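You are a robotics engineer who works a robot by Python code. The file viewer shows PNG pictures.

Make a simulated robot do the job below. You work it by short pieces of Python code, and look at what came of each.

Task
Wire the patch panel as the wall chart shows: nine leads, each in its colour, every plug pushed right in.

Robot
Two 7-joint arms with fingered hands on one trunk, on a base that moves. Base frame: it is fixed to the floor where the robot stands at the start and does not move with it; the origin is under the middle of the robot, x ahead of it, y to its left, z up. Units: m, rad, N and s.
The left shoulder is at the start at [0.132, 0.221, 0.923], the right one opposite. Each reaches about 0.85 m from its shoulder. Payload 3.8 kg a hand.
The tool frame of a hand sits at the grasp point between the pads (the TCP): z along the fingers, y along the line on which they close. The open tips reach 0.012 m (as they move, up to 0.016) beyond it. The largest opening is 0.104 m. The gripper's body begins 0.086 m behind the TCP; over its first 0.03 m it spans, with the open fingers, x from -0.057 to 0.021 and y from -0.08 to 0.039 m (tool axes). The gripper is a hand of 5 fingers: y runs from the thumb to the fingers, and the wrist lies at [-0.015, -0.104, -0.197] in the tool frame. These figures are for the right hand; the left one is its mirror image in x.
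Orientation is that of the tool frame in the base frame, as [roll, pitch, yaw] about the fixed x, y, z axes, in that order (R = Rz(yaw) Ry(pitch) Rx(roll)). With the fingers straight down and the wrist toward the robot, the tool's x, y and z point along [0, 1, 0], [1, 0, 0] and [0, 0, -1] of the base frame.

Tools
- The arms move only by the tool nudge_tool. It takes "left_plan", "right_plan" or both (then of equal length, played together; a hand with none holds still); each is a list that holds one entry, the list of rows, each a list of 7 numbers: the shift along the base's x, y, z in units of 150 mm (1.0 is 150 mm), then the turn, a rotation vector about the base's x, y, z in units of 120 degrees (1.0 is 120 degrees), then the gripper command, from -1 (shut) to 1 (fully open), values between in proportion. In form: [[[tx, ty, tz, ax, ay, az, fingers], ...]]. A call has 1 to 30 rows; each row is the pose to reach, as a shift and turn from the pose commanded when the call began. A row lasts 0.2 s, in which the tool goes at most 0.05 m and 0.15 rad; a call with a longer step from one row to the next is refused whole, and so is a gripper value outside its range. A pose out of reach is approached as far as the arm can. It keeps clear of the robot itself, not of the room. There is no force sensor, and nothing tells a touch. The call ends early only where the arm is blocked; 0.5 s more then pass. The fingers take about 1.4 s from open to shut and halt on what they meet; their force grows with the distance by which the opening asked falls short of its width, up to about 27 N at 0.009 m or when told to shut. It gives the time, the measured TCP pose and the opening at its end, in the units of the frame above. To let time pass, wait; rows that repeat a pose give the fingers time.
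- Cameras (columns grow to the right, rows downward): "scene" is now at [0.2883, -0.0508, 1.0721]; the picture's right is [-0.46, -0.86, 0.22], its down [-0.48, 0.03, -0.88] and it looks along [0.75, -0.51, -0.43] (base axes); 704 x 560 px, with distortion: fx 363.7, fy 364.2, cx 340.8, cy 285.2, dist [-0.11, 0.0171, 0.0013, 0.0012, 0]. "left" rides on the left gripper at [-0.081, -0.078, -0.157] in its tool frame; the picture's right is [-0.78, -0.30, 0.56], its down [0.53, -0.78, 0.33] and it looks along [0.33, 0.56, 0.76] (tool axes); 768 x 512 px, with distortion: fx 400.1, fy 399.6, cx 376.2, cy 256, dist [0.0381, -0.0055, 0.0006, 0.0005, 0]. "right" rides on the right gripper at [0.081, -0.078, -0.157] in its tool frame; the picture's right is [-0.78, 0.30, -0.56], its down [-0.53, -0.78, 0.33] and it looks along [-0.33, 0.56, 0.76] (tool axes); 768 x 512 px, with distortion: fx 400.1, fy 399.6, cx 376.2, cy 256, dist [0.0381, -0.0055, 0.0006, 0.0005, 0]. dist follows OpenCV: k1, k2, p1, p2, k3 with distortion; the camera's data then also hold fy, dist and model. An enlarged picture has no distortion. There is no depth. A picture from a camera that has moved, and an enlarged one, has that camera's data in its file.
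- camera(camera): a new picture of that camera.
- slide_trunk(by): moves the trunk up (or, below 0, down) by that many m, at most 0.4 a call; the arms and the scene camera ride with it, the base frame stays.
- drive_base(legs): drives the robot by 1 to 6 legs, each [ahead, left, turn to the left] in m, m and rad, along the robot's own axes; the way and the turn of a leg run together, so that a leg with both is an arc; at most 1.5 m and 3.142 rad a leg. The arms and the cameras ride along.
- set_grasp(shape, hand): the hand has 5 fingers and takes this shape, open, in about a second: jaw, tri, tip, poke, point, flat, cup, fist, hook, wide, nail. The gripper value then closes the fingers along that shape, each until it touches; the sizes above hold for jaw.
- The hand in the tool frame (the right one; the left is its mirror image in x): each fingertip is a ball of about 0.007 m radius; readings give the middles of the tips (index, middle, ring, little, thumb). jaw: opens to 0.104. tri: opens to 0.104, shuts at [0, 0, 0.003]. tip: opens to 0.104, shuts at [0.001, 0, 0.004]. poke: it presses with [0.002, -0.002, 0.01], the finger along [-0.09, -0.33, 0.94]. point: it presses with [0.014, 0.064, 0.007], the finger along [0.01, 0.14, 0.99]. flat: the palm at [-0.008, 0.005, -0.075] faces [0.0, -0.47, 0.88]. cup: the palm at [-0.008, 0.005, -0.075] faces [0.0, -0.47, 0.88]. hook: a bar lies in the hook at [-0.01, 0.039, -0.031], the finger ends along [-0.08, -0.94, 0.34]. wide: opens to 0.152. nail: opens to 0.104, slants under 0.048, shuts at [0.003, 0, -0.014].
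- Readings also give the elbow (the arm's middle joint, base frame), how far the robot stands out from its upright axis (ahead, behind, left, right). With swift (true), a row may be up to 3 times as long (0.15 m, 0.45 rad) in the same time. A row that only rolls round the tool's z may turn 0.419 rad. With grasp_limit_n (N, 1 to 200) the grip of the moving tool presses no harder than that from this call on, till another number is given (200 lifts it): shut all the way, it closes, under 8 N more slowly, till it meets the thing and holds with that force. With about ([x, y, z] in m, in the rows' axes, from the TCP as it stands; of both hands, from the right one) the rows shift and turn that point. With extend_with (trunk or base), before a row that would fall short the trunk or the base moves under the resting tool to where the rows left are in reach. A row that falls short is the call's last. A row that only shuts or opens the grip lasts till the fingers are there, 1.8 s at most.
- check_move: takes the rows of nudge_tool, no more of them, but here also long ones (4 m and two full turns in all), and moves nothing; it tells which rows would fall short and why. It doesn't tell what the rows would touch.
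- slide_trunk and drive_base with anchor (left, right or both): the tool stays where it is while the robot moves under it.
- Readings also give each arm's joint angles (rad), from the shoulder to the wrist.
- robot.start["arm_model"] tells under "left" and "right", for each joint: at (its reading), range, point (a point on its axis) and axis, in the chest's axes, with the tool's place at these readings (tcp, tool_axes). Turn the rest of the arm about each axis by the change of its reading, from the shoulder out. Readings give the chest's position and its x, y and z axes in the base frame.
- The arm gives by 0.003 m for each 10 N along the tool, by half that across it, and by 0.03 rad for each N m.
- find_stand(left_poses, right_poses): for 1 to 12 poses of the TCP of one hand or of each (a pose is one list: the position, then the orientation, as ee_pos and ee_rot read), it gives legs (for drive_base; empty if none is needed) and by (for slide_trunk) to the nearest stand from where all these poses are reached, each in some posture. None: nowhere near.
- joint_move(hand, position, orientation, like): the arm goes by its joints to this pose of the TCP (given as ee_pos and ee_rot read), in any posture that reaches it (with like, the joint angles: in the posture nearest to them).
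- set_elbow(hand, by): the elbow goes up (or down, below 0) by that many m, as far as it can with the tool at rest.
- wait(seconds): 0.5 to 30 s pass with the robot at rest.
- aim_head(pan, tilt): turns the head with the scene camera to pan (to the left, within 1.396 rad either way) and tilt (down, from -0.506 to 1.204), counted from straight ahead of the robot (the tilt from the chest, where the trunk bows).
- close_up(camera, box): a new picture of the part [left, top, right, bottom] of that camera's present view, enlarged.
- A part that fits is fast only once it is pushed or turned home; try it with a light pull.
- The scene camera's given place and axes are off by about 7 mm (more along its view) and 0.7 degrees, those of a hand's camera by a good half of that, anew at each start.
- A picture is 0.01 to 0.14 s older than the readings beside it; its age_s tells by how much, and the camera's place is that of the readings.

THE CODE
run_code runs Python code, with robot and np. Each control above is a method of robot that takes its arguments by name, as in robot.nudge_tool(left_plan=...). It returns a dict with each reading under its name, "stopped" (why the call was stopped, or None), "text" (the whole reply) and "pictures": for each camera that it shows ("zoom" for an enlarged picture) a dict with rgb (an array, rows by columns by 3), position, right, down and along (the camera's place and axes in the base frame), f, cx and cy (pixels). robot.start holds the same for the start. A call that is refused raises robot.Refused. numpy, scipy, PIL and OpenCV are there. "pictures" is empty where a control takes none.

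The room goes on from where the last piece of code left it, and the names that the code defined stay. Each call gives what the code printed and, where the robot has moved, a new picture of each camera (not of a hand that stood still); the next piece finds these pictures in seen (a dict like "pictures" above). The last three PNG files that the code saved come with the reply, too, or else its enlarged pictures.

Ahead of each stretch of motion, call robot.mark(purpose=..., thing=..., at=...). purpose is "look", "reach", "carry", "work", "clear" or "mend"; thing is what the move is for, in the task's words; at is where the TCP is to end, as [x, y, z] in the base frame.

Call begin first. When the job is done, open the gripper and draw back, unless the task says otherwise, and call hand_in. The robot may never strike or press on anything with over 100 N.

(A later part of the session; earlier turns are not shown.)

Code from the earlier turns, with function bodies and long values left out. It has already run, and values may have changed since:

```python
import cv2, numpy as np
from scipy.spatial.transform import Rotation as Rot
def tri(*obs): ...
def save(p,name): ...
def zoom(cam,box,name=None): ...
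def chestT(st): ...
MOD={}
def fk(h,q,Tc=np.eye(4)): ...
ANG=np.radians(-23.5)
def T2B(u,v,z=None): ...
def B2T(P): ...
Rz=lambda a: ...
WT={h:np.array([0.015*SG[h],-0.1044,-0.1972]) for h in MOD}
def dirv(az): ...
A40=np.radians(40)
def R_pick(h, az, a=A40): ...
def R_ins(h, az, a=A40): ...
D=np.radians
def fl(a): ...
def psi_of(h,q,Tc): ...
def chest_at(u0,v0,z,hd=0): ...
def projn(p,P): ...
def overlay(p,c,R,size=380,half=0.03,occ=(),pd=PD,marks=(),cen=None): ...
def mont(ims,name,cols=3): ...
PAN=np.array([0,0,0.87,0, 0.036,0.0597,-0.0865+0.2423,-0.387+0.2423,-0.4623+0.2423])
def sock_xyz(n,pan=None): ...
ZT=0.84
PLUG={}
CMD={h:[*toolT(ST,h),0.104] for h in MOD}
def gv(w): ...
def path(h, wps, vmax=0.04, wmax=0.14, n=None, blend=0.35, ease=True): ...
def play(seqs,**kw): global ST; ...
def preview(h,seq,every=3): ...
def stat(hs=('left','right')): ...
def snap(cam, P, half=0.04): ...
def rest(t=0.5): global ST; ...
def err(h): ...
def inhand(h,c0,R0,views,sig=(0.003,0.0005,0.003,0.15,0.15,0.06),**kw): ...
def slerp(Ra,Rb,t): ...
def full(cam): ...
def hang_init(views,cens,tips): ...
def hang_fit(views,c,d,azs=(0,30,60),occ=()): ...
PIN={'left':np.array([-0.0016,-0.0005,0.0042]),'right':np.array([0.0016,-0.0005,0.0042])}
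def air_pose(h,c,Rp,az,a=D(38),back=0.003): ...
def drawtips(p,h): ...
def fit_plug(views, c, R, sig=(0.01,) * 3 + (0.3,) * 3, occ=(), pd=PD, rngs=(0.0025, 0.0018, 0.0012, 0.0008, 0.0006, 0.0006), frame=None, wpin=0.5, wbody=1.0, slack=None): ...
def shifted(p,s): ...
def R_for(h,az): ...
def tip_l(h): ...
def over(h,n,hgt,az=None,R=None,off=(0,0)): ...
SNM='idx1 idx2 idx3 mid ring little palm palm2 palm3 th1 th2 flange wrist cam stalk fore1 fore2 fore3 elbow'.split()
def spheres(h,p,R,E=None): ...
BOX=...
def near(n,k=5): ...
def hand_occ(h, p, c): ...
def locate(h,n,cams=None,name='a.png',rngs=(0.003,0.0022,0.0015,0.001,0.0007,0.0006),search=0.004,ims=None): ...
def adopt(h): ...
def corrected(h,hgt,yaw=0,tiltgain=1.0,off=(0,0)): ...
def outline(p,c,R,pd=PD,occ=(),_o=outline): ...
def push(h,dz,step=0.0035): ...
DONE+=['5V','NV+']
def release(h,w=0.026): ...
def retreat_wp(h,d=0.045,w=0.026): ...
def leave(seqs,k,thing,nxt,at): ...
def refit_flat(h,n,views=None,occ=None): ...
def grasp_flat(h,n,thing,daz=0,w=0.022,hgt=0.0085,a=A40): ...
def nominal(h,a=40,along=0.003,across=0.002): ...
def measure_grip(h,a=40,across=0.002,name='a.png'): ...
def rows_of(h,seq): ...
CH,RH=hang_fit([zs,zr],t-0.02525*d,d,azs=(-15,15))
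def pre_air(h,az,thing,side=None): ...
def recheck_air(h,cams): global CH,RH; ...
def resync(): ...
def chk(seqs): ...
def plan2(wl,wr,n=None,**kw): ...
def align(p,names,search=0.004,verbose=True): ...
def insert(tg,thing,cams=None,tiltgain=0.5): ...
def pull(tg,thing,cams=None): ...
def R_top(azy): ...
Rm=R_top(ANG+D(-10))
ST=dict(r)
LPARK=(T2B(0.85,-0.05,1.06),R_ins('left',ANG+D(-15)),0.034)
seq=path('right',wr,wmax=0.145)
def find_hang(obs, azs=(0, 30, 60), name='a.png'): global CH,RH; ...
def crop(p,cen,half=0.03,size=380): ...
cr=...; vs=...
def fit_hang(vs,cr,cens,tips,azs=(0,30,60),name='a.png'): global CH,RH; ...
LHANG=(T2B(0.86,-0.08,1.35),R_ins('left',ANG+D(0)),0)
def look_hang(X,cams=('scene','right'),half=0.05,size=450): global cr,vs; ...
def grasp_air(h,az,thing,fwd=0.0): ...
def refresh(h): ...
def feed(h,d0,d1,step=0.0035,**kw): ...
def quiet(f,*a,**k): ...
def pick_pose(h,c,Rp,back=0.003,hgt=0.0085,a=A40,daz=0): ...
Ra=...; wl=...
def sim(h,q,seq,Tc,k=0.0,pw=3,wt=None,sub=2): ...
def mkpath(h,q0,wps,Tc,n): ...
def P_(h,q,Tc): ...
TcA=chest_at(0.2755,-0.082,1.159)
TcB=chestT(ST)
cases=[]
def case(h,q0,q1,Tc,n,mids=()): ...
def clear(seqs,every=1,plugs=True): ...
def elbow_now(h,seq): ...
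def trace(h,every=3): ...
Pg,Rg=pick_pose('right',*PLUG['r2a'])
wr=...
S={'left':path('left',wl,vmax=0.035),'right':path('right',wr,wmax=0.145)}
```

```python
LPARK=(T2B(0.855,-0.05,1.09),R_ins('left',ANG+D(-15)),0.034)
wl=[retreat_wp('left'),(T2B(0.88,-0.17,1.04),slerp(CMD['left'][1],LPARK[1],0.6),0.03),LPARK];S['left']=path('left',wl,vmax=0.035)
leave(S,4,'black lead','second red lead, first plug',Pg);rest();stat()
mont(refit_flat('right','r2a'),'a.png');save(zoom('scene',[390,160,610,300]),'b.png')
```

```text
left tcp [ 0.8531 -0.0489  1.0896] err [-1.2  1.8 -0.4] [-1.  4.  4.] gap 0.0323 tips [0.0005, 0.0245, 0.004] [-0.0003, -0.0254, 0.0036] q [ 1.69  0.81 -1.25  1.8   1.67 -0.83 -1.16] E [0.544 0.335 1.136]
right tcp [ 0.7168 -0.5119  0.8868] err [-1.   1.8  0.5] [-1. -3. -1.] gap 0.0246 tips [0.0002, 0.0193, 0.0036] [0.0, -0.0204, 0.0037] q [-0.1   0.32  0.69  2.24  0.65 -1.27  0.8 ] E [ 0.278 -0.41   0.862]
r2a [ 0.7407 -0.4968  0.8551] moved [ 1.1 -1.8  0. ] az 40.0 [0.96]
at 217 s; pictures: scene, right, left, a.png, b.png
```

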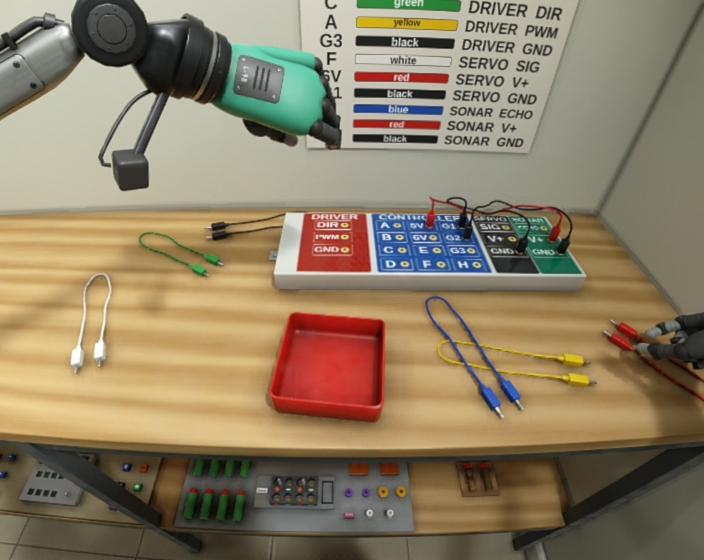

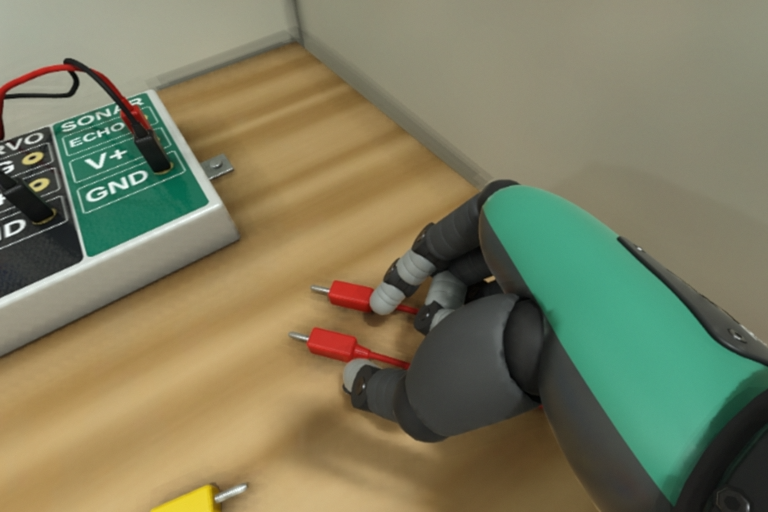

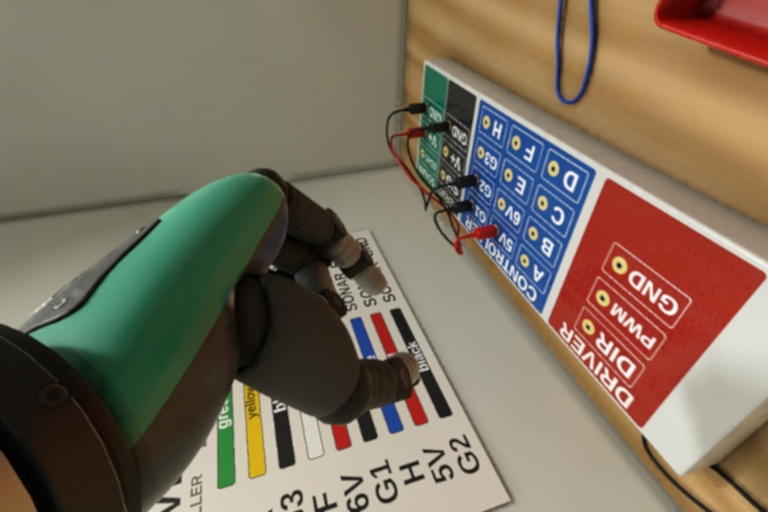

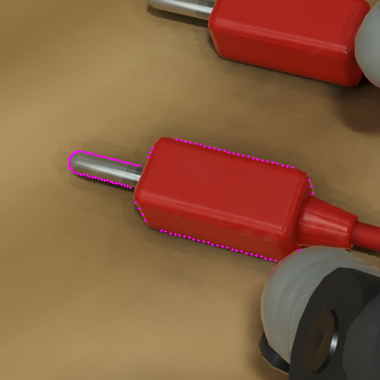

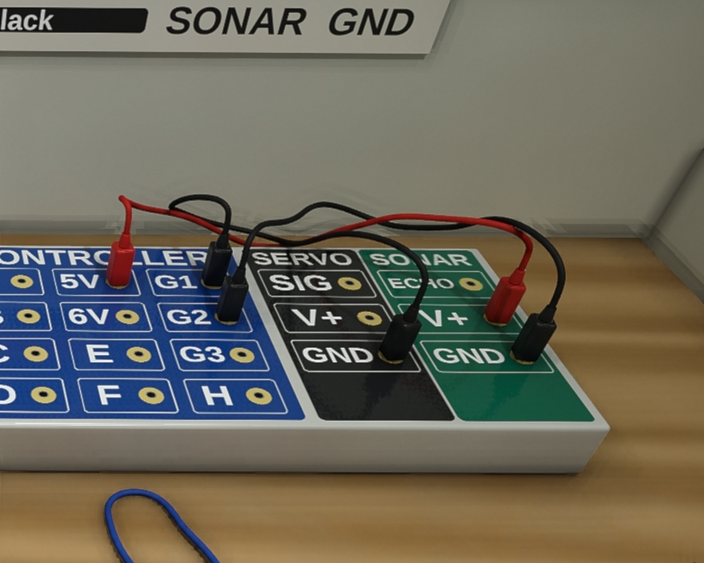

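```python
def grasp_flat(h,n,thing,daz=0,w=0.022,hgt=0.0085,a=A40):
    Pg,Rg=pick_pose(h,*PLUG[n],daz=daz,hgt=hgt,a=a);Pc=Pg-err(h)*[0.8,0.8,0.3]
    robot.mark(purpose='reach',thing=thing,at=fl(Pg))
    s=path(h,[(Pc,Rg,w)],vmax=0.014)
    ok=play({h:s+[(Pc,Rg,w),(Pc,Rg,0.0)]},grasp_limit_n=18);rest();stat([h]);measure_grip(h)
grasp_flat('right','r2a','second red lead, first plug')
P0,Ra,_=CMD['right'];Rb=R_ins('right',ANG+D(0))
wr=[(P0+[0,0,0.045],Ra,0,0.02),(T2B(0.79,-0.48,1.04),slerp(Ra,Rm,0.6),0),(T2B(0.82,-0.45,1.20),slerp(Rm,Rb,0.2),0),(T2B(0.83,-0.41,1.31),slerp(Rm,Rb,0.7),0),(T2B(0.86,-0.18,1.35),Rb,0,0.028)]
seq=path('right',wr,wmax=0.145);print(len(seq),clear({'right':seq}),chk({'right':seq}));trace('right')
```

```text
right tcp [ 0.7357 -0.4999  0.8608] err [-1.6  2.6  1.4] [ 1. -2.  7.] gap 0.0102 tips [0.0034, 0.01, 0.0039] [0.0011, -0.0103, 0.002] q [-0.08  0.3   0.61  2.18  0.58 -1.2   0.79] E [ 0.287 -0.399  0.859]
in tool c [3.5 0.7 2.4] a 41.8 side -4.1 roll 0.3 tip [23.6 -1.2 20.4]
 inl [0.91] pinch [ 2.2 -0.1  2.9] along 0.5 across -1.2
clear: [('r:margin', 0.187, 11, 6), ('r:table', 0.019, 0, 'little'), ('r:side', 0.013, 8, 'elbow')]
28 True True
right [(23, [0.29, -0.41, 0.86]), (28, [0.34, -0.46, 0.89]), (40, [0.42, -0.54, 0.99]), (42, [0.48, -0.54, 1.06]), (38, [0.52, -0.52, 1.11]), (33, [0.53, -0.51, 1.13]), (29, [0.54, -0.5, 1.16]), (32, [0.56, -0.47, 1.17]), (37, [0.58, -0.43, 1.19]), (41, [0.59, -0.4, 1.21])] [ 1.9   0.39 -0.58  1.3   1.31 -1.6  -1.04]
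at 220 s; pictures: scene, right, a.png
```

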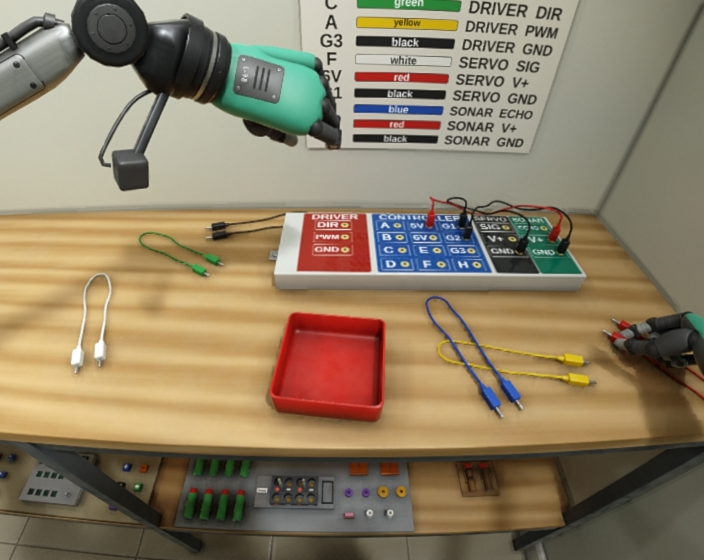

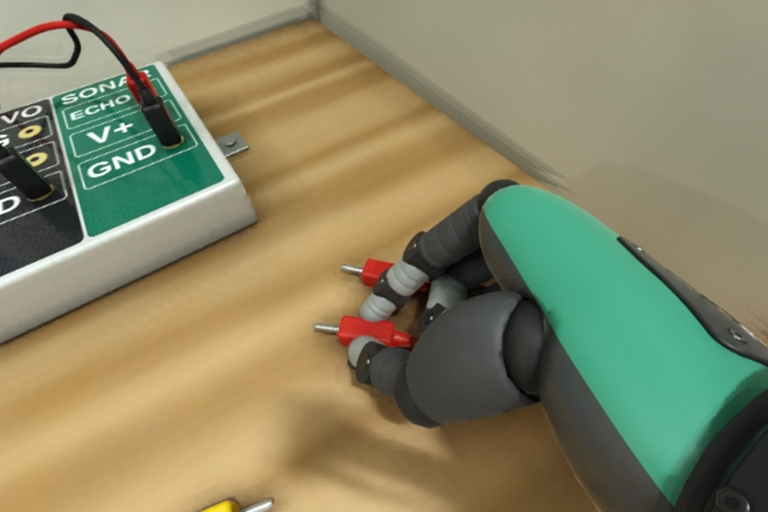

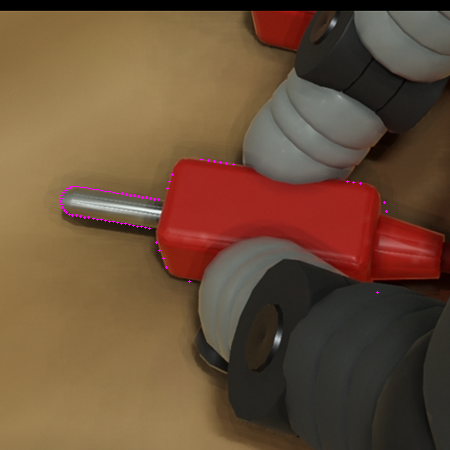

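```python
wr=[(P0+[0,0,0.045],Ra,0,0.02),(T2B(0.81,-0.44,1.03),slerp(Ra,Rm,0.6),0),(T2B(0.825,-0.41,1.20),slerp(Rm,Rb,0.2),0),(T2B(0.83,-0.38,1.32),slerp(Rm,Rb,0.7),0),(T2B(0.86,-0.18,1.35),Rb,0,0.025)]
seq=path('right',wr,wmax=0.145)
if clear({'right':seq}) and chk({'right':seq}):
    robot.mark(purpose='carry',thing='second red lead',at=fl(seq[-1][0]))
    play({'right':seq});rest(5.5);stat(['right']);look_hang(T2B(0.9,-0.2,1.05),('scene','left'))
```

```text
clear: [('r:margin', 0.144, 11, 6), ('r:table', 0.019, 0, 'little'), ('r:side', 0.034, 7, 'elbow')]
right tcp [ 0.8605 -0.1798  1.35  ] err [ 0.5 -0.   0. ] [ 2.  1. -2.] gap 0.0106 tips [0.0006, 0.0108, 0.0039] [0.0012, -0.0113, 0.0026] q [ 1.88  0.36 -0.53  1.3   1.25 -1.64 -1.04] E [ 0.597 -0.391  1.198]
at 231 s; pictures: scene, right, a.png
```

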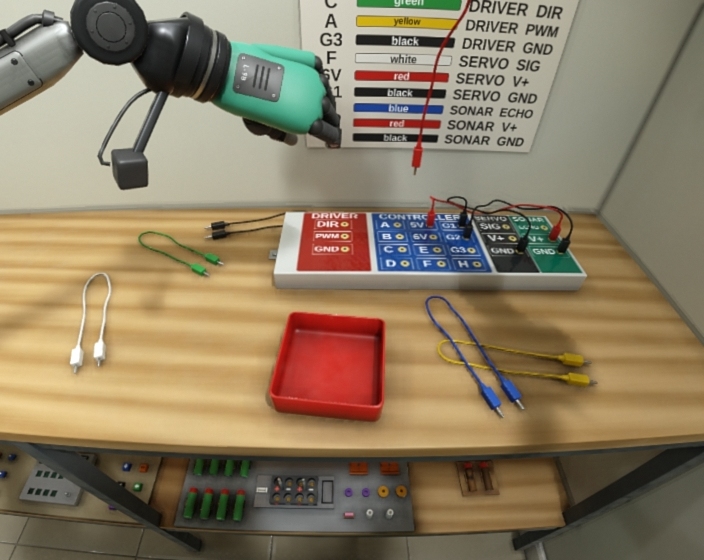

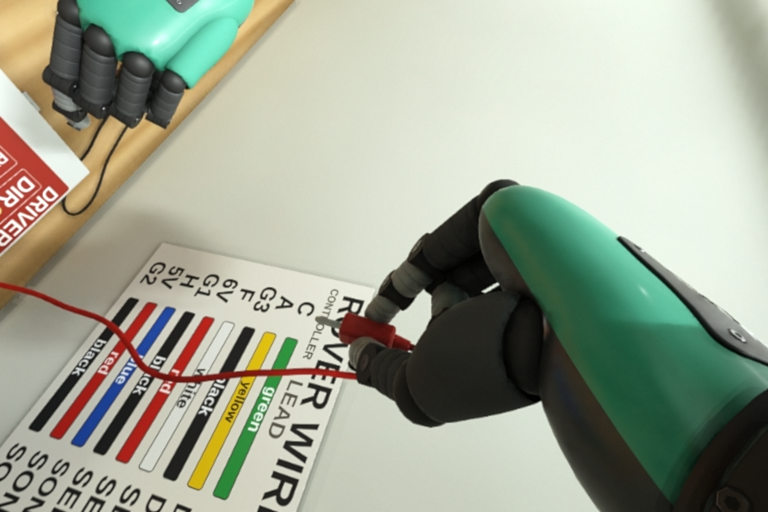

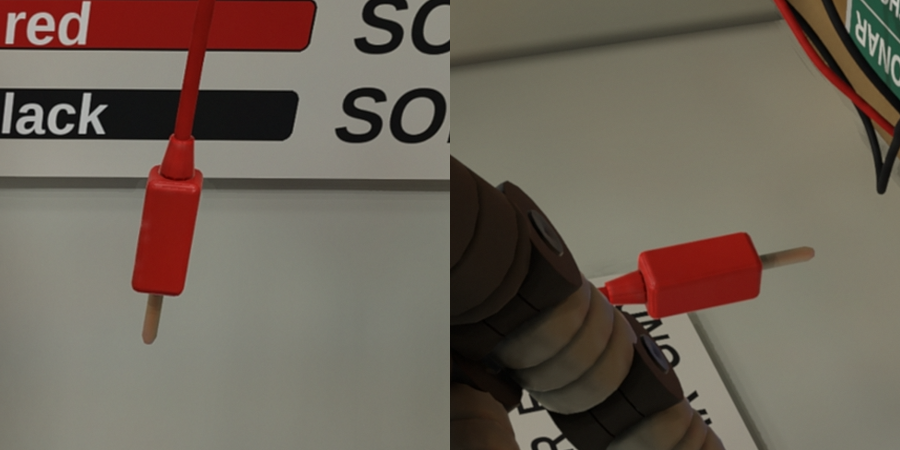

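```python
fit_hang(vs,cr,[(167,231),(250,275)],[(150,338),(357,255)],azs=(-15,10,40),name='b.png')
az=(np.degrees(np.arctan2(RH[1,0],RH[0,0])-ANG)+50)%90-50;print(az)
pre_air('left',az,'second red lead, hanging plug',side=0.04);recheck_air('left',['left'])
```

```text
tri [ 0.9058 -0.1885  1.0469] [1.  1.  1.3 1.3]
hang [ 0.9072 -0.1893  1.0476] axis [-0.0279  0.0103 -0.9996] face az [(-14, 1.73), (-12, 1.74), (-14, 1.73)] [0.87, 0.87]
-11.943580185050692
clear: []
left tcp [ 0.8713 -0.1826  1.0562] err [-0.3 -0.5  0.9] [ 1.  3. -2.] gap 0.0313 tips [0.0004, 0.0235, 0.003] [0.0001, -0.025, 0.0029] q [ 1.74  0.43 -1.41  1.61  1.33 -0.73 -0.81] E [0.604 0.235 1.14 ]
moved [ 0.8  2.  -0.8] axis [-0.023   0.0153 -0.9996] face -11 [0.9]
at 234 s; pictures: scene, left, b.png, a.png
```

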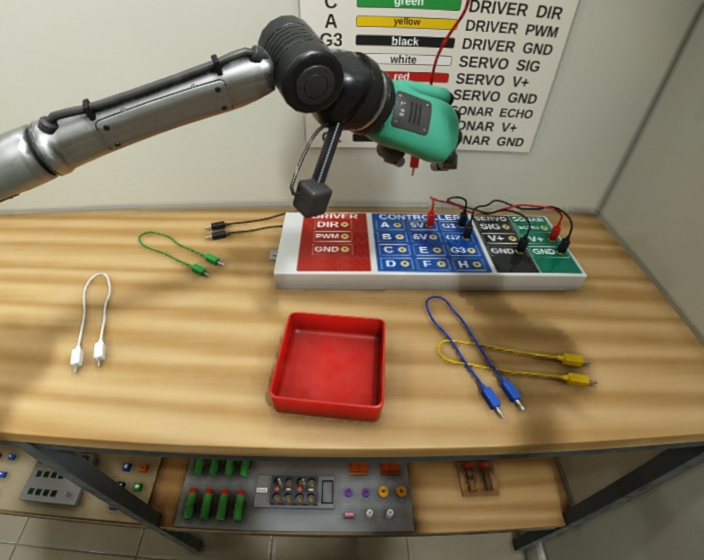

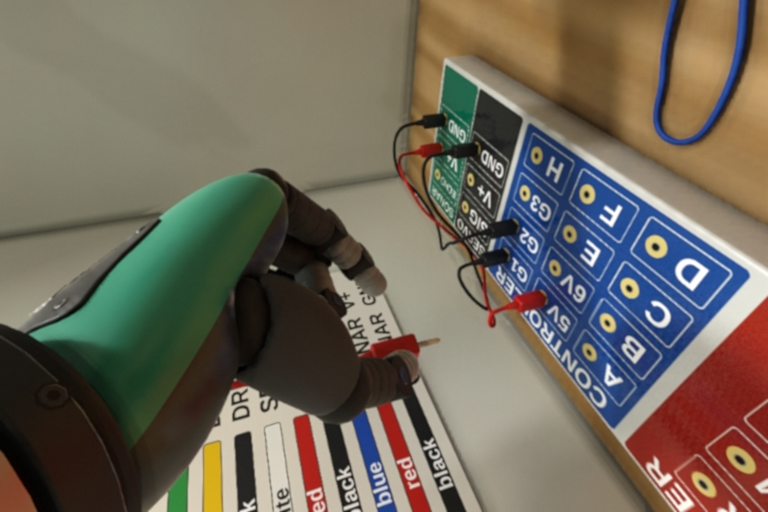

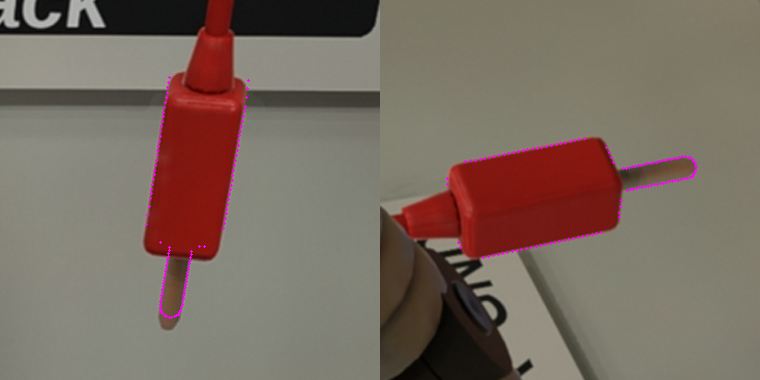

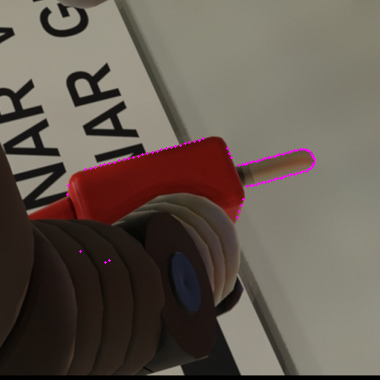

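```python
grasp_air('left',az,'second red lead, hanging plug');refresh('right')
def posts(cam,names,half=0.09,hs=(0.02,0.04,0.06)):
    X=np.mean([sock_xyz(n) for n in names],0)+[0,0,0.03];z=snap(cam,X,half);im=z['rgb'].copy()
    for n in names:
        U=projn(z,np.array([sock_xyz(n)+[0,0,t] for t in (0,)+hs])).astype(int)
        for u in U: cv2.drawMarker(im,tuple(map(int,u)),(0,255,255),0,7,1)
    return z,im
za,ia=posts('scene',['SV+','SIG'],0.06);zb,ib=posts('left',['SV+','SIG'],0.07);save(ia,'b.png');save(ib,'c.png')
```

```text
left tcp [ 0.907  -0.1853  1.0522] err [ 1.1  1.1 -0.3] [-3.  4. -1.] gap 0.002 tips [-0.0011, 0.0093, 0.0049] [0.0005, -0.0121, 0.0031] q [ 1.73  0.36 -1.4   1.45  1.39 -0.72 -0.94] E [0.609 0.217 1.136]
in tool c [-3.  -0.6  3.7] a 39.4 side -4.2 roll 0.2 tip [-23.9  -2.6  20.7]
 inl [0.95] pinch [-0.3 -1.4  4. ] along 1.8 across -2.0
in tool c [2.5 0.1 4.5] a 24.2 side -1.4 roll 0.2 tip [27.2 -0.6 15.6]
0.816
at 238 s; pictures: scene, left, a.png, b.png, c.png
```

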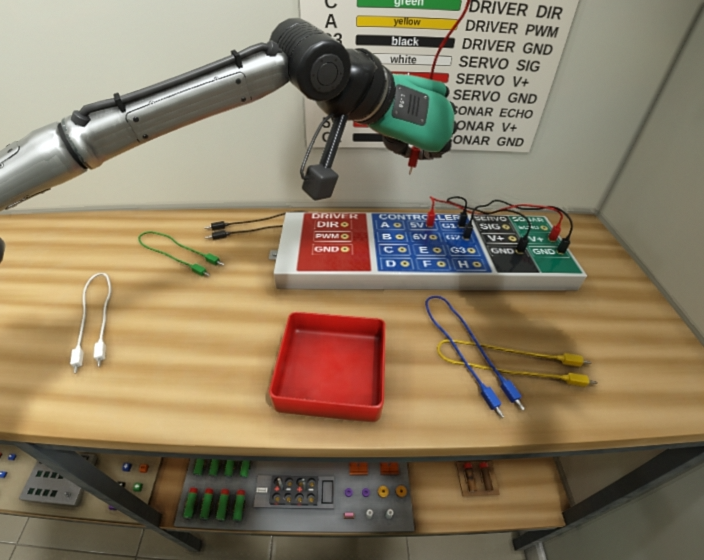

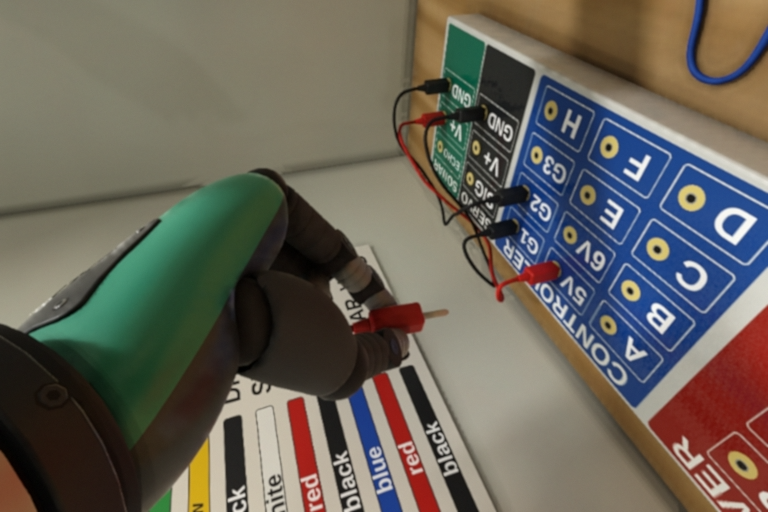

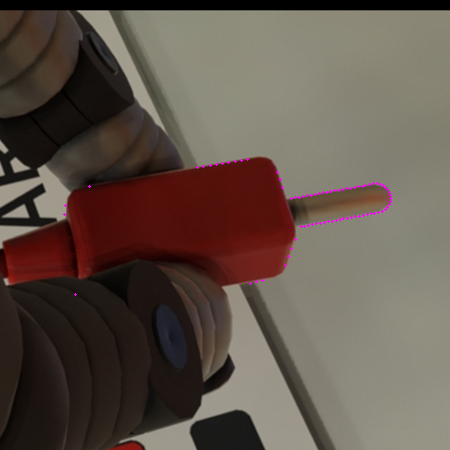

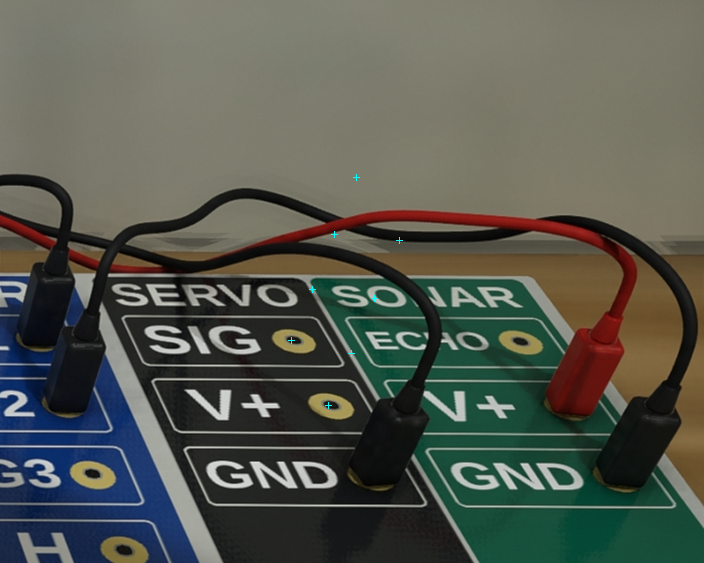

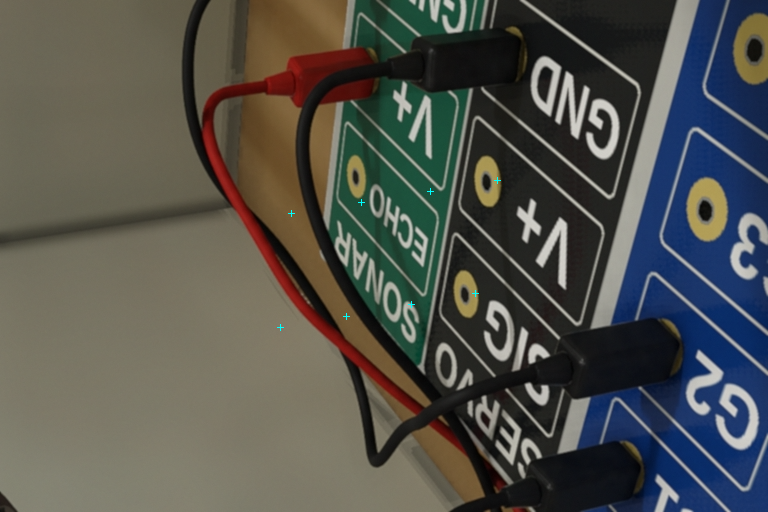

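```python
Rr=R_ins('right',ANG+D(12))
wl=[(T2B(0.88,-0.08,1.13),R_ins('left',ANG+D(-6)),0),(T2B(0.86,-0.05,1.25),LHANG[1],0),LHANG]
wr=[(T2B(0.89,-0.25,1.26),slerp(CMD['right'][1],Rr,0.4),0),(T2B(0.90,-0.22,1.14),Rr,0),(T2B(0.90,-0.11,1.075),Rr,0)]
S=plan2(wl,wr,vmax=0.032)
if plan2.ok:
    robot.mark(purpose='mend',thing='second red lead: grip the slipped plug anew',at=fl(S['right'][-1][0]))
    play(S)
    RP=(T2B(0.855,-0.17,1.085),R_ins('right',ANG+D(18)),0.034)
    play({'right':release('right',0.034)+path('right',[(T2B(0.865,-0.12,1.08),Rr,0.034),RP],vmax=0.022)});rest(4.0);stat()
    look_hang(T2B(0.9,-0.085,1.055))
```

```text
clear: []
rows 13 span [0.28, 0.22, 0.19, 0.17, 0.19, 0.23, 0.28] ok True
left tcp [ 0.8596 -0.0794  1.3498] err [-0.2  0.7 -0.2] [-3.  1. -0.] gap 0.0023 tips [-0.0011, 0.0093, 0.0049] [0.0, -0.0106, 0.0026] q [ 2.23  0.38 -1.17  1.22  1.65 -1.24 -0.89] E [0.57  0.224 1.277]
right tcp [ 0.8532 -0.1703  1.0849] err [-1.8  0.4 -0.1] [ 1. -0. -2.] gap 0.0331 tips [-0.0006, 0.0243, 0.004] [0.0005, -0.0245, 0.003] q [ 1.1   0.59 -0.43  1.8   1.42 -1.35 -1.39] E [ 0.544 -0.451  1.007]
at 248 s; pictures: scene, right, left, a.png
```

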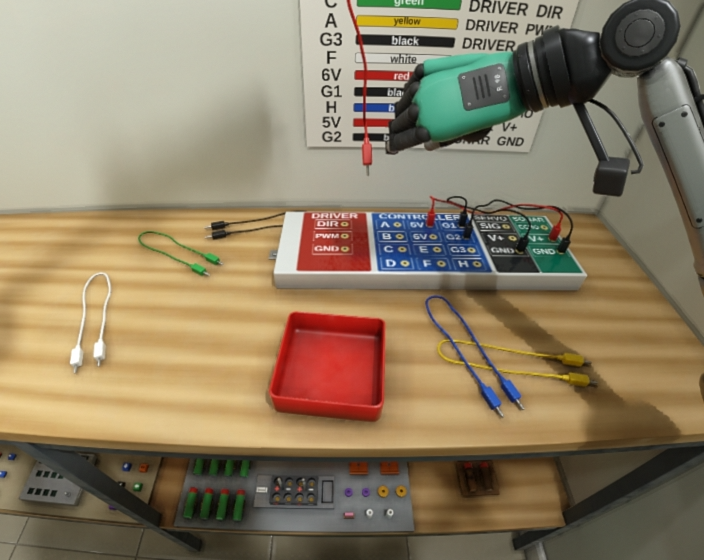

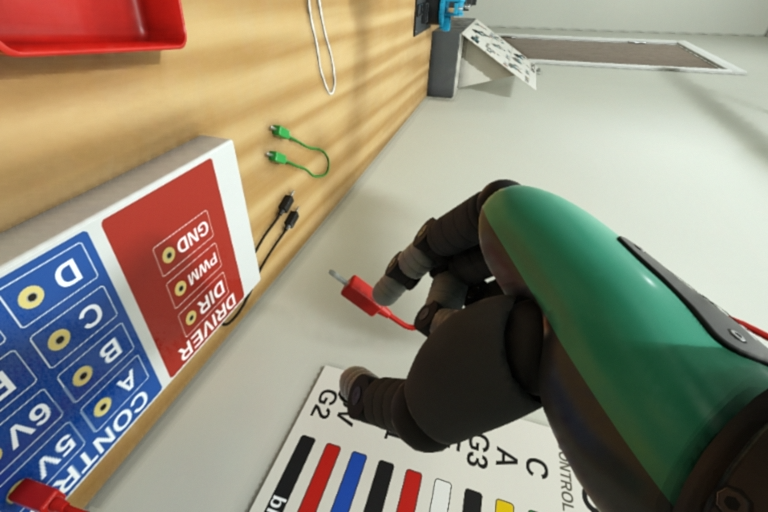

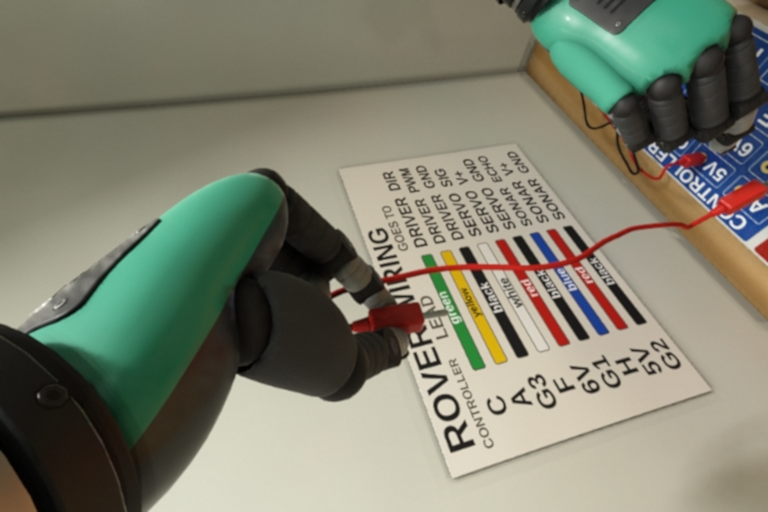

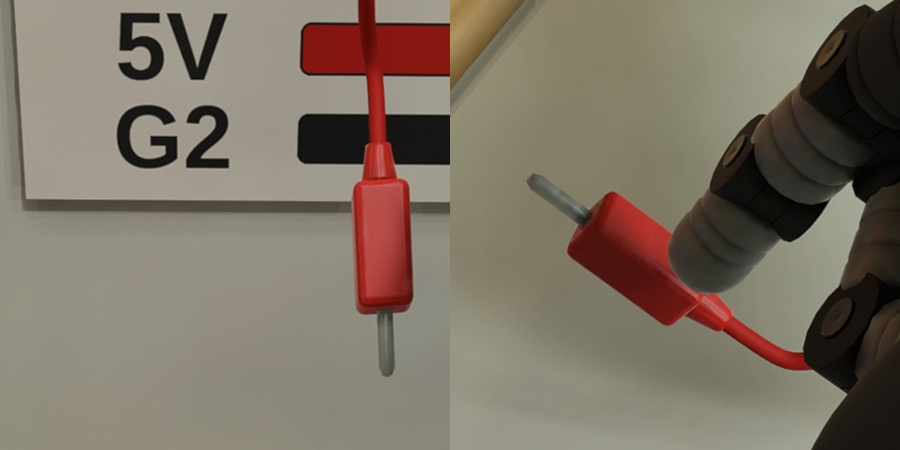

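```python
fit_hang(vs,cr,[(382,246),(190,258)],[(387,370),(86,181)],azs=(-15,10),name='b.png')
refresh('left')
Q=Rz(D(45));Lp=T2B(0.85,-0.07,1.35);Cn=Lp+Q@(CH-CMD['left'][0]);Rn=Q@RH;print(B2T(Cn),B2T(Rn[:,2]))
P,R,f=air_pose('right',Cn,Rn,ANG+D(-45),a=D(44));print(np.degrees(np.arctan2(f[1],f[0])-ANG),B2T(R[:,1]))
sl=path('left',[(Lp,Q@CMD['left'][1],0)],wmax=0.08)
sr=path('right',[(P-0.07*f+[0,0,0.02],R,0.034)])
S={'left':sl,'right':sr+path('right',[(P-0.07*f+[0,0,0.02],R,0.034)])[-1:]+[(P,R,0.03)]};clear(S);trace('left');trace('right');print(chk(S))
```

```text
tri [ 0.8806 -0.1186  1.0588] [0.4 0.4 0.  0. ]
hang [ 0.8809 -0.1186  1.0587] axis [-0.5849 -0.0506 -0.8095] face az [(-7, 1.84), (-5, 1.84)] [0.97, 0.87]
in tool c [-3.8 -0.8  4.5] a 39.5 side -5.4 roll -0.3 tip [-24.5  -3.3  21.6]
0.86
[ 0.8921 -0.0825  1.0587] [-0.3779 -0.4494 -0.8095]
-47.91195527464445 [ 0.6421  0.5027 -0.5788]
clear: [('r:margin', 0.075, 10, 6)]
left [(84, [0.56, 0.22, 1.28]), (92, [0.56, 0.21, 1.3]), (99, [0.55, 0.19, 1.31]), (104, [0.55, 0.16, 1.32])] [ 2.43  0.16 -1.42  1.15  1.23 -1.53 -0.13]
right [(42, [0.55, -0.45, 1.01]), (52, [0.59, -0.41, 1.05]), (61, [0.62, -0.32, 1.09]), (69, [0.61, -0.22, 1.14]), (71, [0.61, -0.23, 1.14])] [ 1.73 -0.16 -1.2   0.92  0.57 -1.83 -0.41]
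True
at 248 s; pictures: scene, b.png
```

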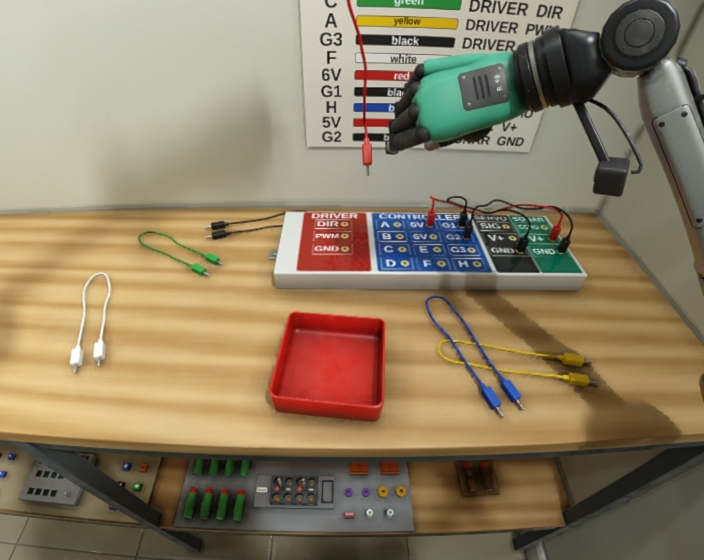

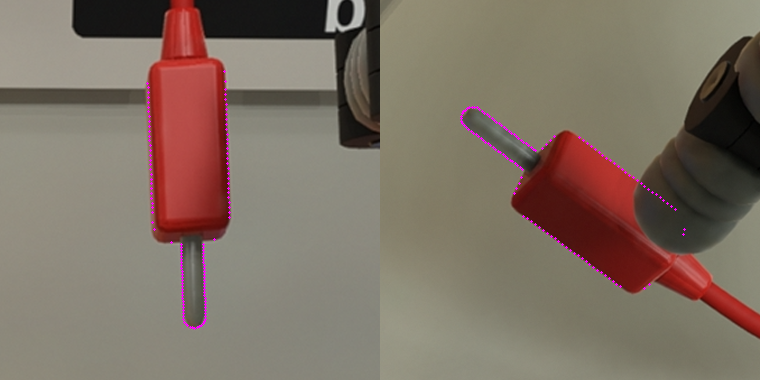

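```python
Q=Rz(D(60));Lp=T2B(0.845,-0.11,1.335);Cn=Lp+Q@(CH-CMD['left'][0]);Rn=Q@RH;print(B2T(Cn),B2T(Rn[:,2]))
P,R,f=air_pose('right',Cn,Rn,ANG+D(-33),a=D(44))
sl=path('left',[(Lp,Q@CMD['left'][1],0)],wmax=0.08)
sr=path('right',[(T2B(0.815,-0.15,1.085),slerp(CMD['right'][1],R,0.4),0.034),(P-0.06*f+0.012*Rn[:,2]*-1,R,0.034)],n=len(sl))
S={'left':sl,'right':sr};ok=clear(S);trace('left');trace('right')
if ok and chk(S):
    robot.mark(purpose='mend',thing='second red lead: grip the slipped plug anew',at=fl(P))
    play(S);rest(4.0);stat();look_hang(Cn,('scene','right','left'),0.045,380)
```

```text
[ 0.8889 -0.1112  1.0437] [-0.2487 -0.5319 -0.8095]
clear: [('r:margin', 0.109, 14, 6)]
left [(87, [0.56, 0.22, 1.29]), (95, [0.56, 0.19, 1.3]), (102, [0.55, 0.16, 1.32]), (109, [0.55, 0.12, 1.32]), (113, [0.54, 0.07, 1.32])] [ 2.46 -0.13 -1.5   0.85  1.16 -1.66  0.02]
right [(46, [0.55, -0.45, 1.02]), (53, [0.57, -0.44, 1.04]), (59, [0.6, -0.39, 1.06]), (65, [0.62, -0.34, 1.09]), (69, [0.62, -0.28, 1.11])] [ 1.62  0.03 -1.19  1.43  0.61 -1.9  -0.43]
left tcp [ 0.8441 -0.1088  1.3367] err [-0.4  1.4  1.7] [-4. -3. -1.] gap 0.0022 tips [-0.0021, 0.0091, 0.0047] [0.0, -0.0106, 0.0026] q [ 2.49 -0.12 -1.56  0.86  1.23 -1.63  0.04] E [0.534 0.077 1.33 ]
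right tcp [ 0.842  -0.0687  1.0515] err [-0.1 -0.6  0. ] [-4. -2. -2.] gap 0.0328 tips [-0.0006, 0.0243, 0.004] [0.0005, -0.0245, 0.003] q [ 1.7   0.06 -1.29  1.43  0.73 -1.85 -0.36] E [ 0.62  -0.288  1.131]
at 255 s; pictures: scene, right, left, a.png
```

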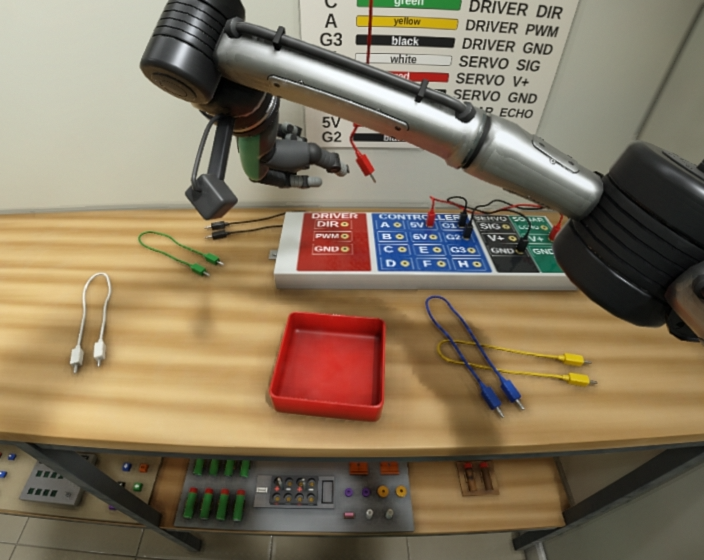

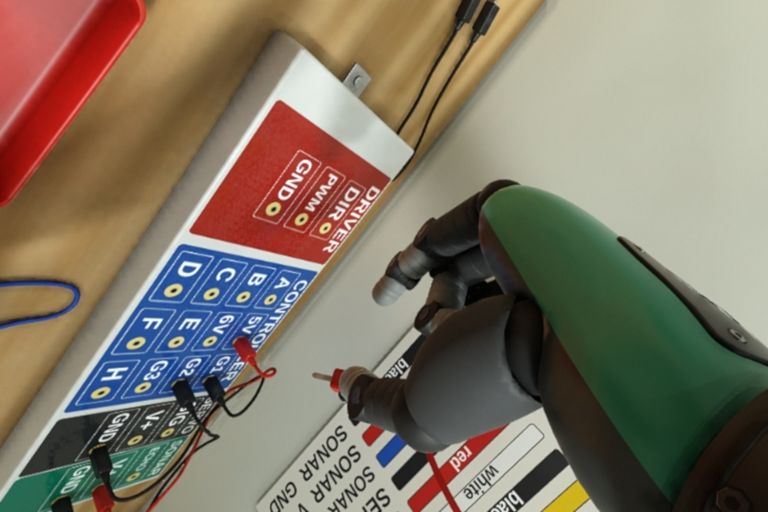

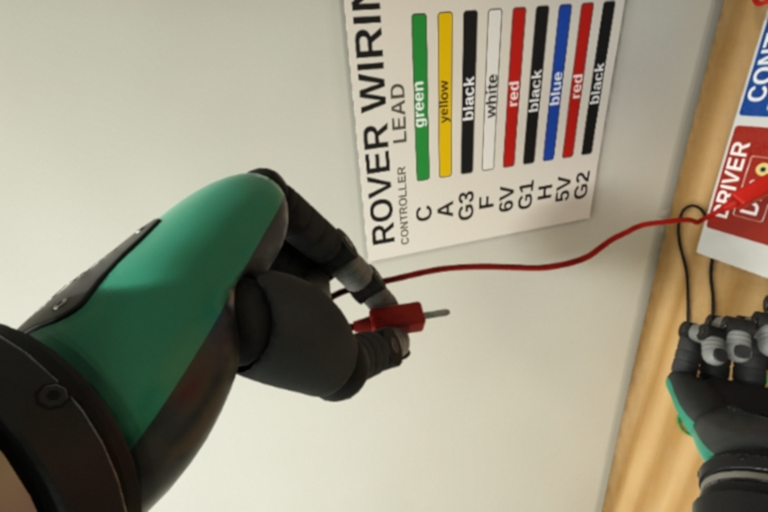

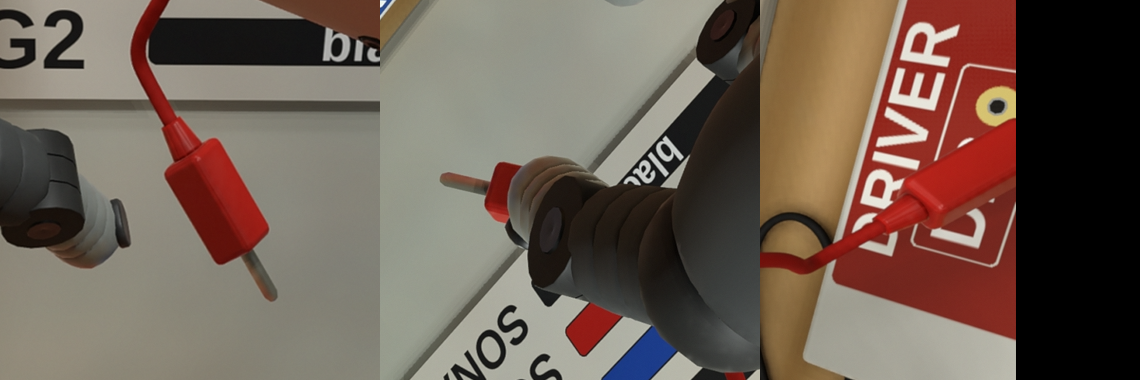

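```python
t,e=tri((cr[0],(272,295)),(cr[1],(66,179)));print(B2T(t),e)
vs[1]['occ']=hand_occ('right',vs[1],Cn)
c,R,inl=fit_plug(vs[:2],t-0.02525*Rn[:,2],Rn,(0.002,0.002,0.002,0.12,0.12,0.15),wpin=0.7,slack=[0.0005]*2);print(B2T(c),B2T(R[:,2]),inl);CH,RH=c,R
mont([overlay(vs[0],c,R),overlay(vs[1],c,R,occ=vs[1]['occ'])],'b.png')
def grasp_air(h,az,thing,fwd=0.0,a=38,back=0.004,force=24):
    P,R,f=air_pose(h,CH,RH,ANG+D(az),a=D(a),back=back);v=CH-full(h)['position'];v/=np.linalg.norm(v);e=err(h);Pc=P-(e-0.7*v*(e@v))+fwd*f
    if thing: robot.mark(purpose='reach',thing=thing,at=fl(P))
    wps=[(Pc,R,0.028)]
    if np.linalg.norm(Pc-CMD[h][0])>0.045: wps=[(Pc-0.028*f,R,0.032,0.02)]+wps
    s=path(h,wps,vmax=0.012)
    play({h:s+[(Pc,R,0.028),(Pc,R,0.0)]},grasp_limit_n=force);rest();stat([h])
    c0,R0_=nominal(h,a,along=back,across=0.0);z=snap(h,c0,0.028)
    c,R,occ=inhand(h,c0,R0_,[z],sig=(0.003,0.0005,0.003,0.12,0.04,0.05),rngs=(0.004,0.003,0.002,0.0012,0.0008,0.0006));mont([overlay(z,c,R,450,0.027,occ=occ)],'a.png')
if min(inl)>0.7: grasp_air('right',-33,None,a=43,fwd=-0.0005)
```

```text
[ 0.8807 -0.1317  1.0211] [np.float64(4.7798048633153764e-05), np.float64(4.779804863281585e-05)]
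[ 0.8877 -0.1177  1.0413] [-0.274 -0.547 -0.791] [0.99, 0.84]
right tcp [ 0.8867 -0.1121  1.0464] err [-1.   0.5  0.5] [-2. -4. -6.] gap 0.0082 tips [0.0012, 0.012, 0.0039] [0.0004, -0.0076, 0.0014] q [ 1.74  0.16 -1.35  1.35  0.82 -1.7  -0.48] E [ 0.616 -0.319  1.148]
in tool c [4.4 2.9 3.8] a 44.7 side -3.1 roll -0.1 tip [23.6  1.4 22.7]
 inl [0.96] pinch [0.8 2.2 2.6] along 3.3 across -1.7
at 259 s; pictures: scene, right, b.png, a.png
```

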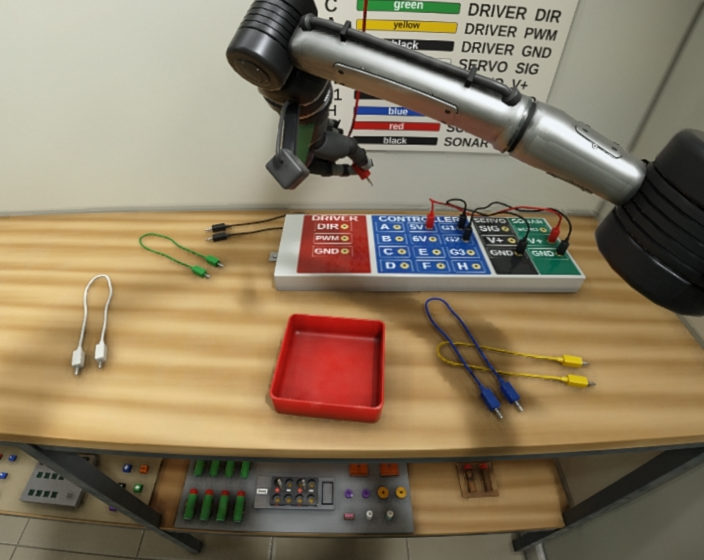

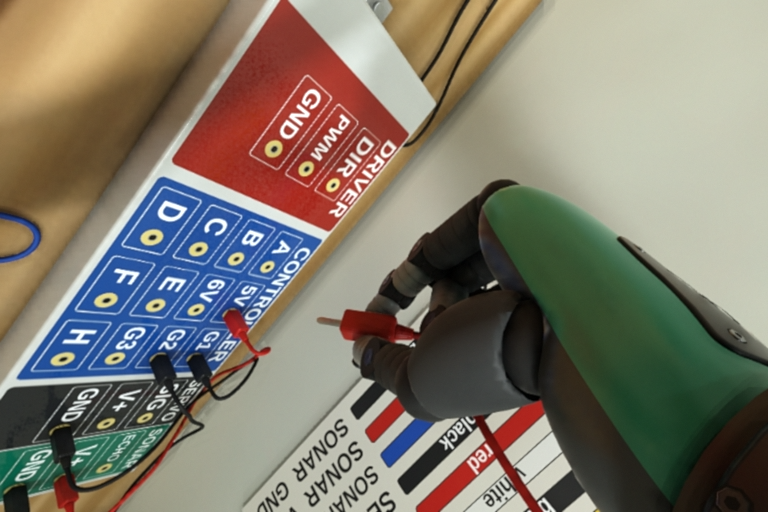

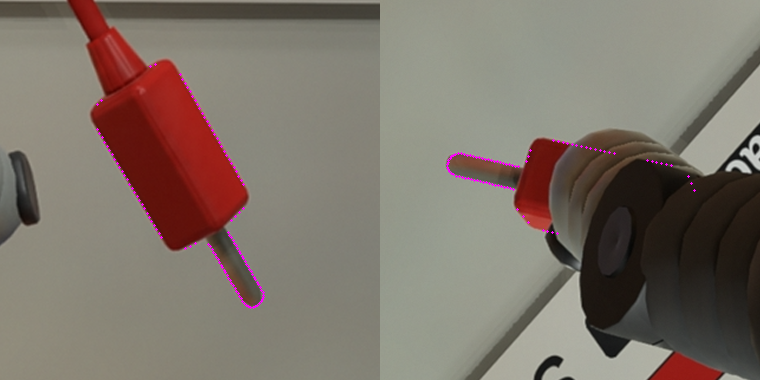

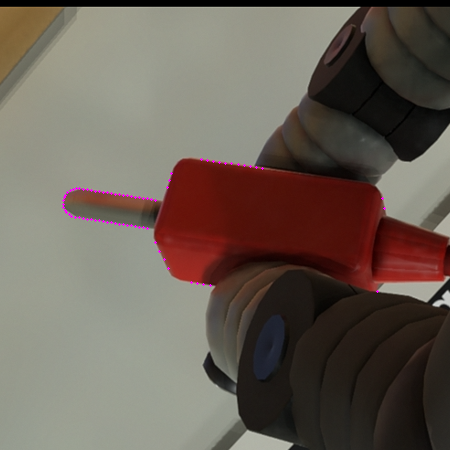

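```python
def curve3(pa,A,pb,B):
    B=np.array(B,float);Bd=np.concatenate([np.linspace(B[i],B[i+1],25) for i in range(len(B)-1)]);out=[];j0=0
    for a in A:
        e=[tri((pa,a),(pb,b))[1][0] for b in Bd[j0:j0+70]];j=j0+int(np.argmin(e));X=tri((pa,a),(pb,Bd[j]))[0];out.append(X);j0=max(0,j-3)
        print(np.round(B2T(X)-[0,0,PAN[2]],3),round(min(e)*1000,1))
    return np.array(out)
curve3(shifted(za,(2,0)),[(418,385),(435,335),(425,297),(395,268),(350,252),(300,247),(250,254),(200,265)],shifted(zb,(-10,0)),[(385,68),(340,77),(312,100),(303,150),(315,215),(345,285),(385,345),(430,390),(470,435),(490,490)])
print(B2T(sock_xyz('SV+')),B2T(sock_xyz('SIG')))
```

```text
[ 0.906 -0.388  0.034] 0.5
[ 0.909 -0.388  0.049] 0.1
[ 0.92  -0.387  0.055] 0.1
[ 0.943 -0.389  0.05 ] 0.0
[ 0.968 -0.389  0.038] 0.6
[ 0.949 -0.362  0.053] 0.0
[ 0.977 -0.362  0.033] 0.0
[ 0.993 -0.355  0.018] 0.0
[ 0.9417 -0.3868  0.8849] [ 0.9767 -0.3868  0.8849]
at 259 s; pictures: none, as the robot has not moved
```

```python
refresh('left')
wl=[(T2B(0.89,-0.12,1.20),R_for('left',20),0,0.03),over('left','6V',0.12,-2,off=(0.035,0.03)),over('left','6V',0.06,-3,off=(0.0,0.01))+(0.025,),over('left','6V',0.006,-3)+(0.02,)]
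wr=[over('right','SV+',0.15,-3,off=(0.02,0.08)),over('right','SV+',0.12,2,off=(0.04,-0.015))+(0.03,),over('right','SV+',0.06,2,off=(0.0,-0.022))+(0.025,),over('right','SV+',0.028,2,off=(0,-0.013))+(0.015,),over('right','SV+',0.007,2)+(0.012,)]
S=plan2(wl,wr,n=25);trace('right')
if plan2.ok:
    robot.mark(purpose='carry',thing='second red lead to 6V and SERVO V+',at=fl(S['left'][-1][0]))
    play(S);rest();stat()
    quiet(locate,'left','6V',name='a.png');quiet(locate,'right','SV+',name='b.png')
```

```text
in tool c [-5.6 -0.7  6.3] a 38.3 side -5.6 roll 0.2 tip [-26.7  -3.4  22.9]
1.0
clear: [('l:p:G2', 0.023, 24, 'idx1'), ('r:side', 0.033, 19, 'elbow'), ('r:p:SGND', 0.016, 24, 'idx1'), ('h:', 0.031, 2, 'th2/wrist')]
rows 25 span [0.28, 0.25, 0.23, 0.22, 0.21, 0.21, 0.21, 0.21, 0.19, 0.18, 0.17, 0.16, 0.15] ok True
right [(80, [0.62, -0.34, 1.14]), (73, [0.59, -0.43, 1.12]), (67, [0.55, -0.49, 1.1]), (60, [0.53, -0.5, 1.09]), (57, [0.54, -0.5, 1.08]), (57, [0.52, -0.51, 1.07]), (61, [0.5, -0.53, 1.05]), (62, [0.49, -0.52, 1.04]), (62, [0.49, -0.52, 1.03])] [ 1.04  0.92 -0.68  1.26  1.85 -1.01 -1.91]
left tcp [ 0.9417 -0.2436  0.9269] err [1.9 0.6 0.7] [2. 2. 3.] gap 0.0015 tips [-0.0008, 0.0079, 0.005] [0.0, -0.0108, 0.0032] q [ 1.63  0.13 -1.67  1.19  0.97 -0.37 -0.43] E [0.621 0.15  1.1  ]
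right tcp [ 0.9416 -0.3886  0.9247] err [0.  1.5 0.2] [ 1.  2. -1.] gap 0.0082 tips [0.0012, 0.012, 0.0039] [0.0004, -0.0076, 0.0014] q [ 1.08  0.96 -0.75  1.29  1.89 -0.98 -1.9 ] E [ 0.488 -0.529  1.035]
left 6V tip-socket mm [-0.05  1.64  7.2 ] tilt deg [-1.7 -0.9] inl [0.92, 0.93, 0.72] moved [-0.8  0.8  0.5] slack [[-1.1, -0.4], [-0.9, 0.1], [-0.3, -0.0]]
right SV+ tip-socket mm [-0.52  0.32  7.01] tilt deg [-0.5 -1.3] inl [0.94, 0.95, 0.88] moved [ 0.3 -0.5 -0.2] slack [[-0.3, -0.4], [-0.5, 0.2], [0.1, 0.1]]
at 265 s; pictures: scene, right, left, a.png, b.png
```

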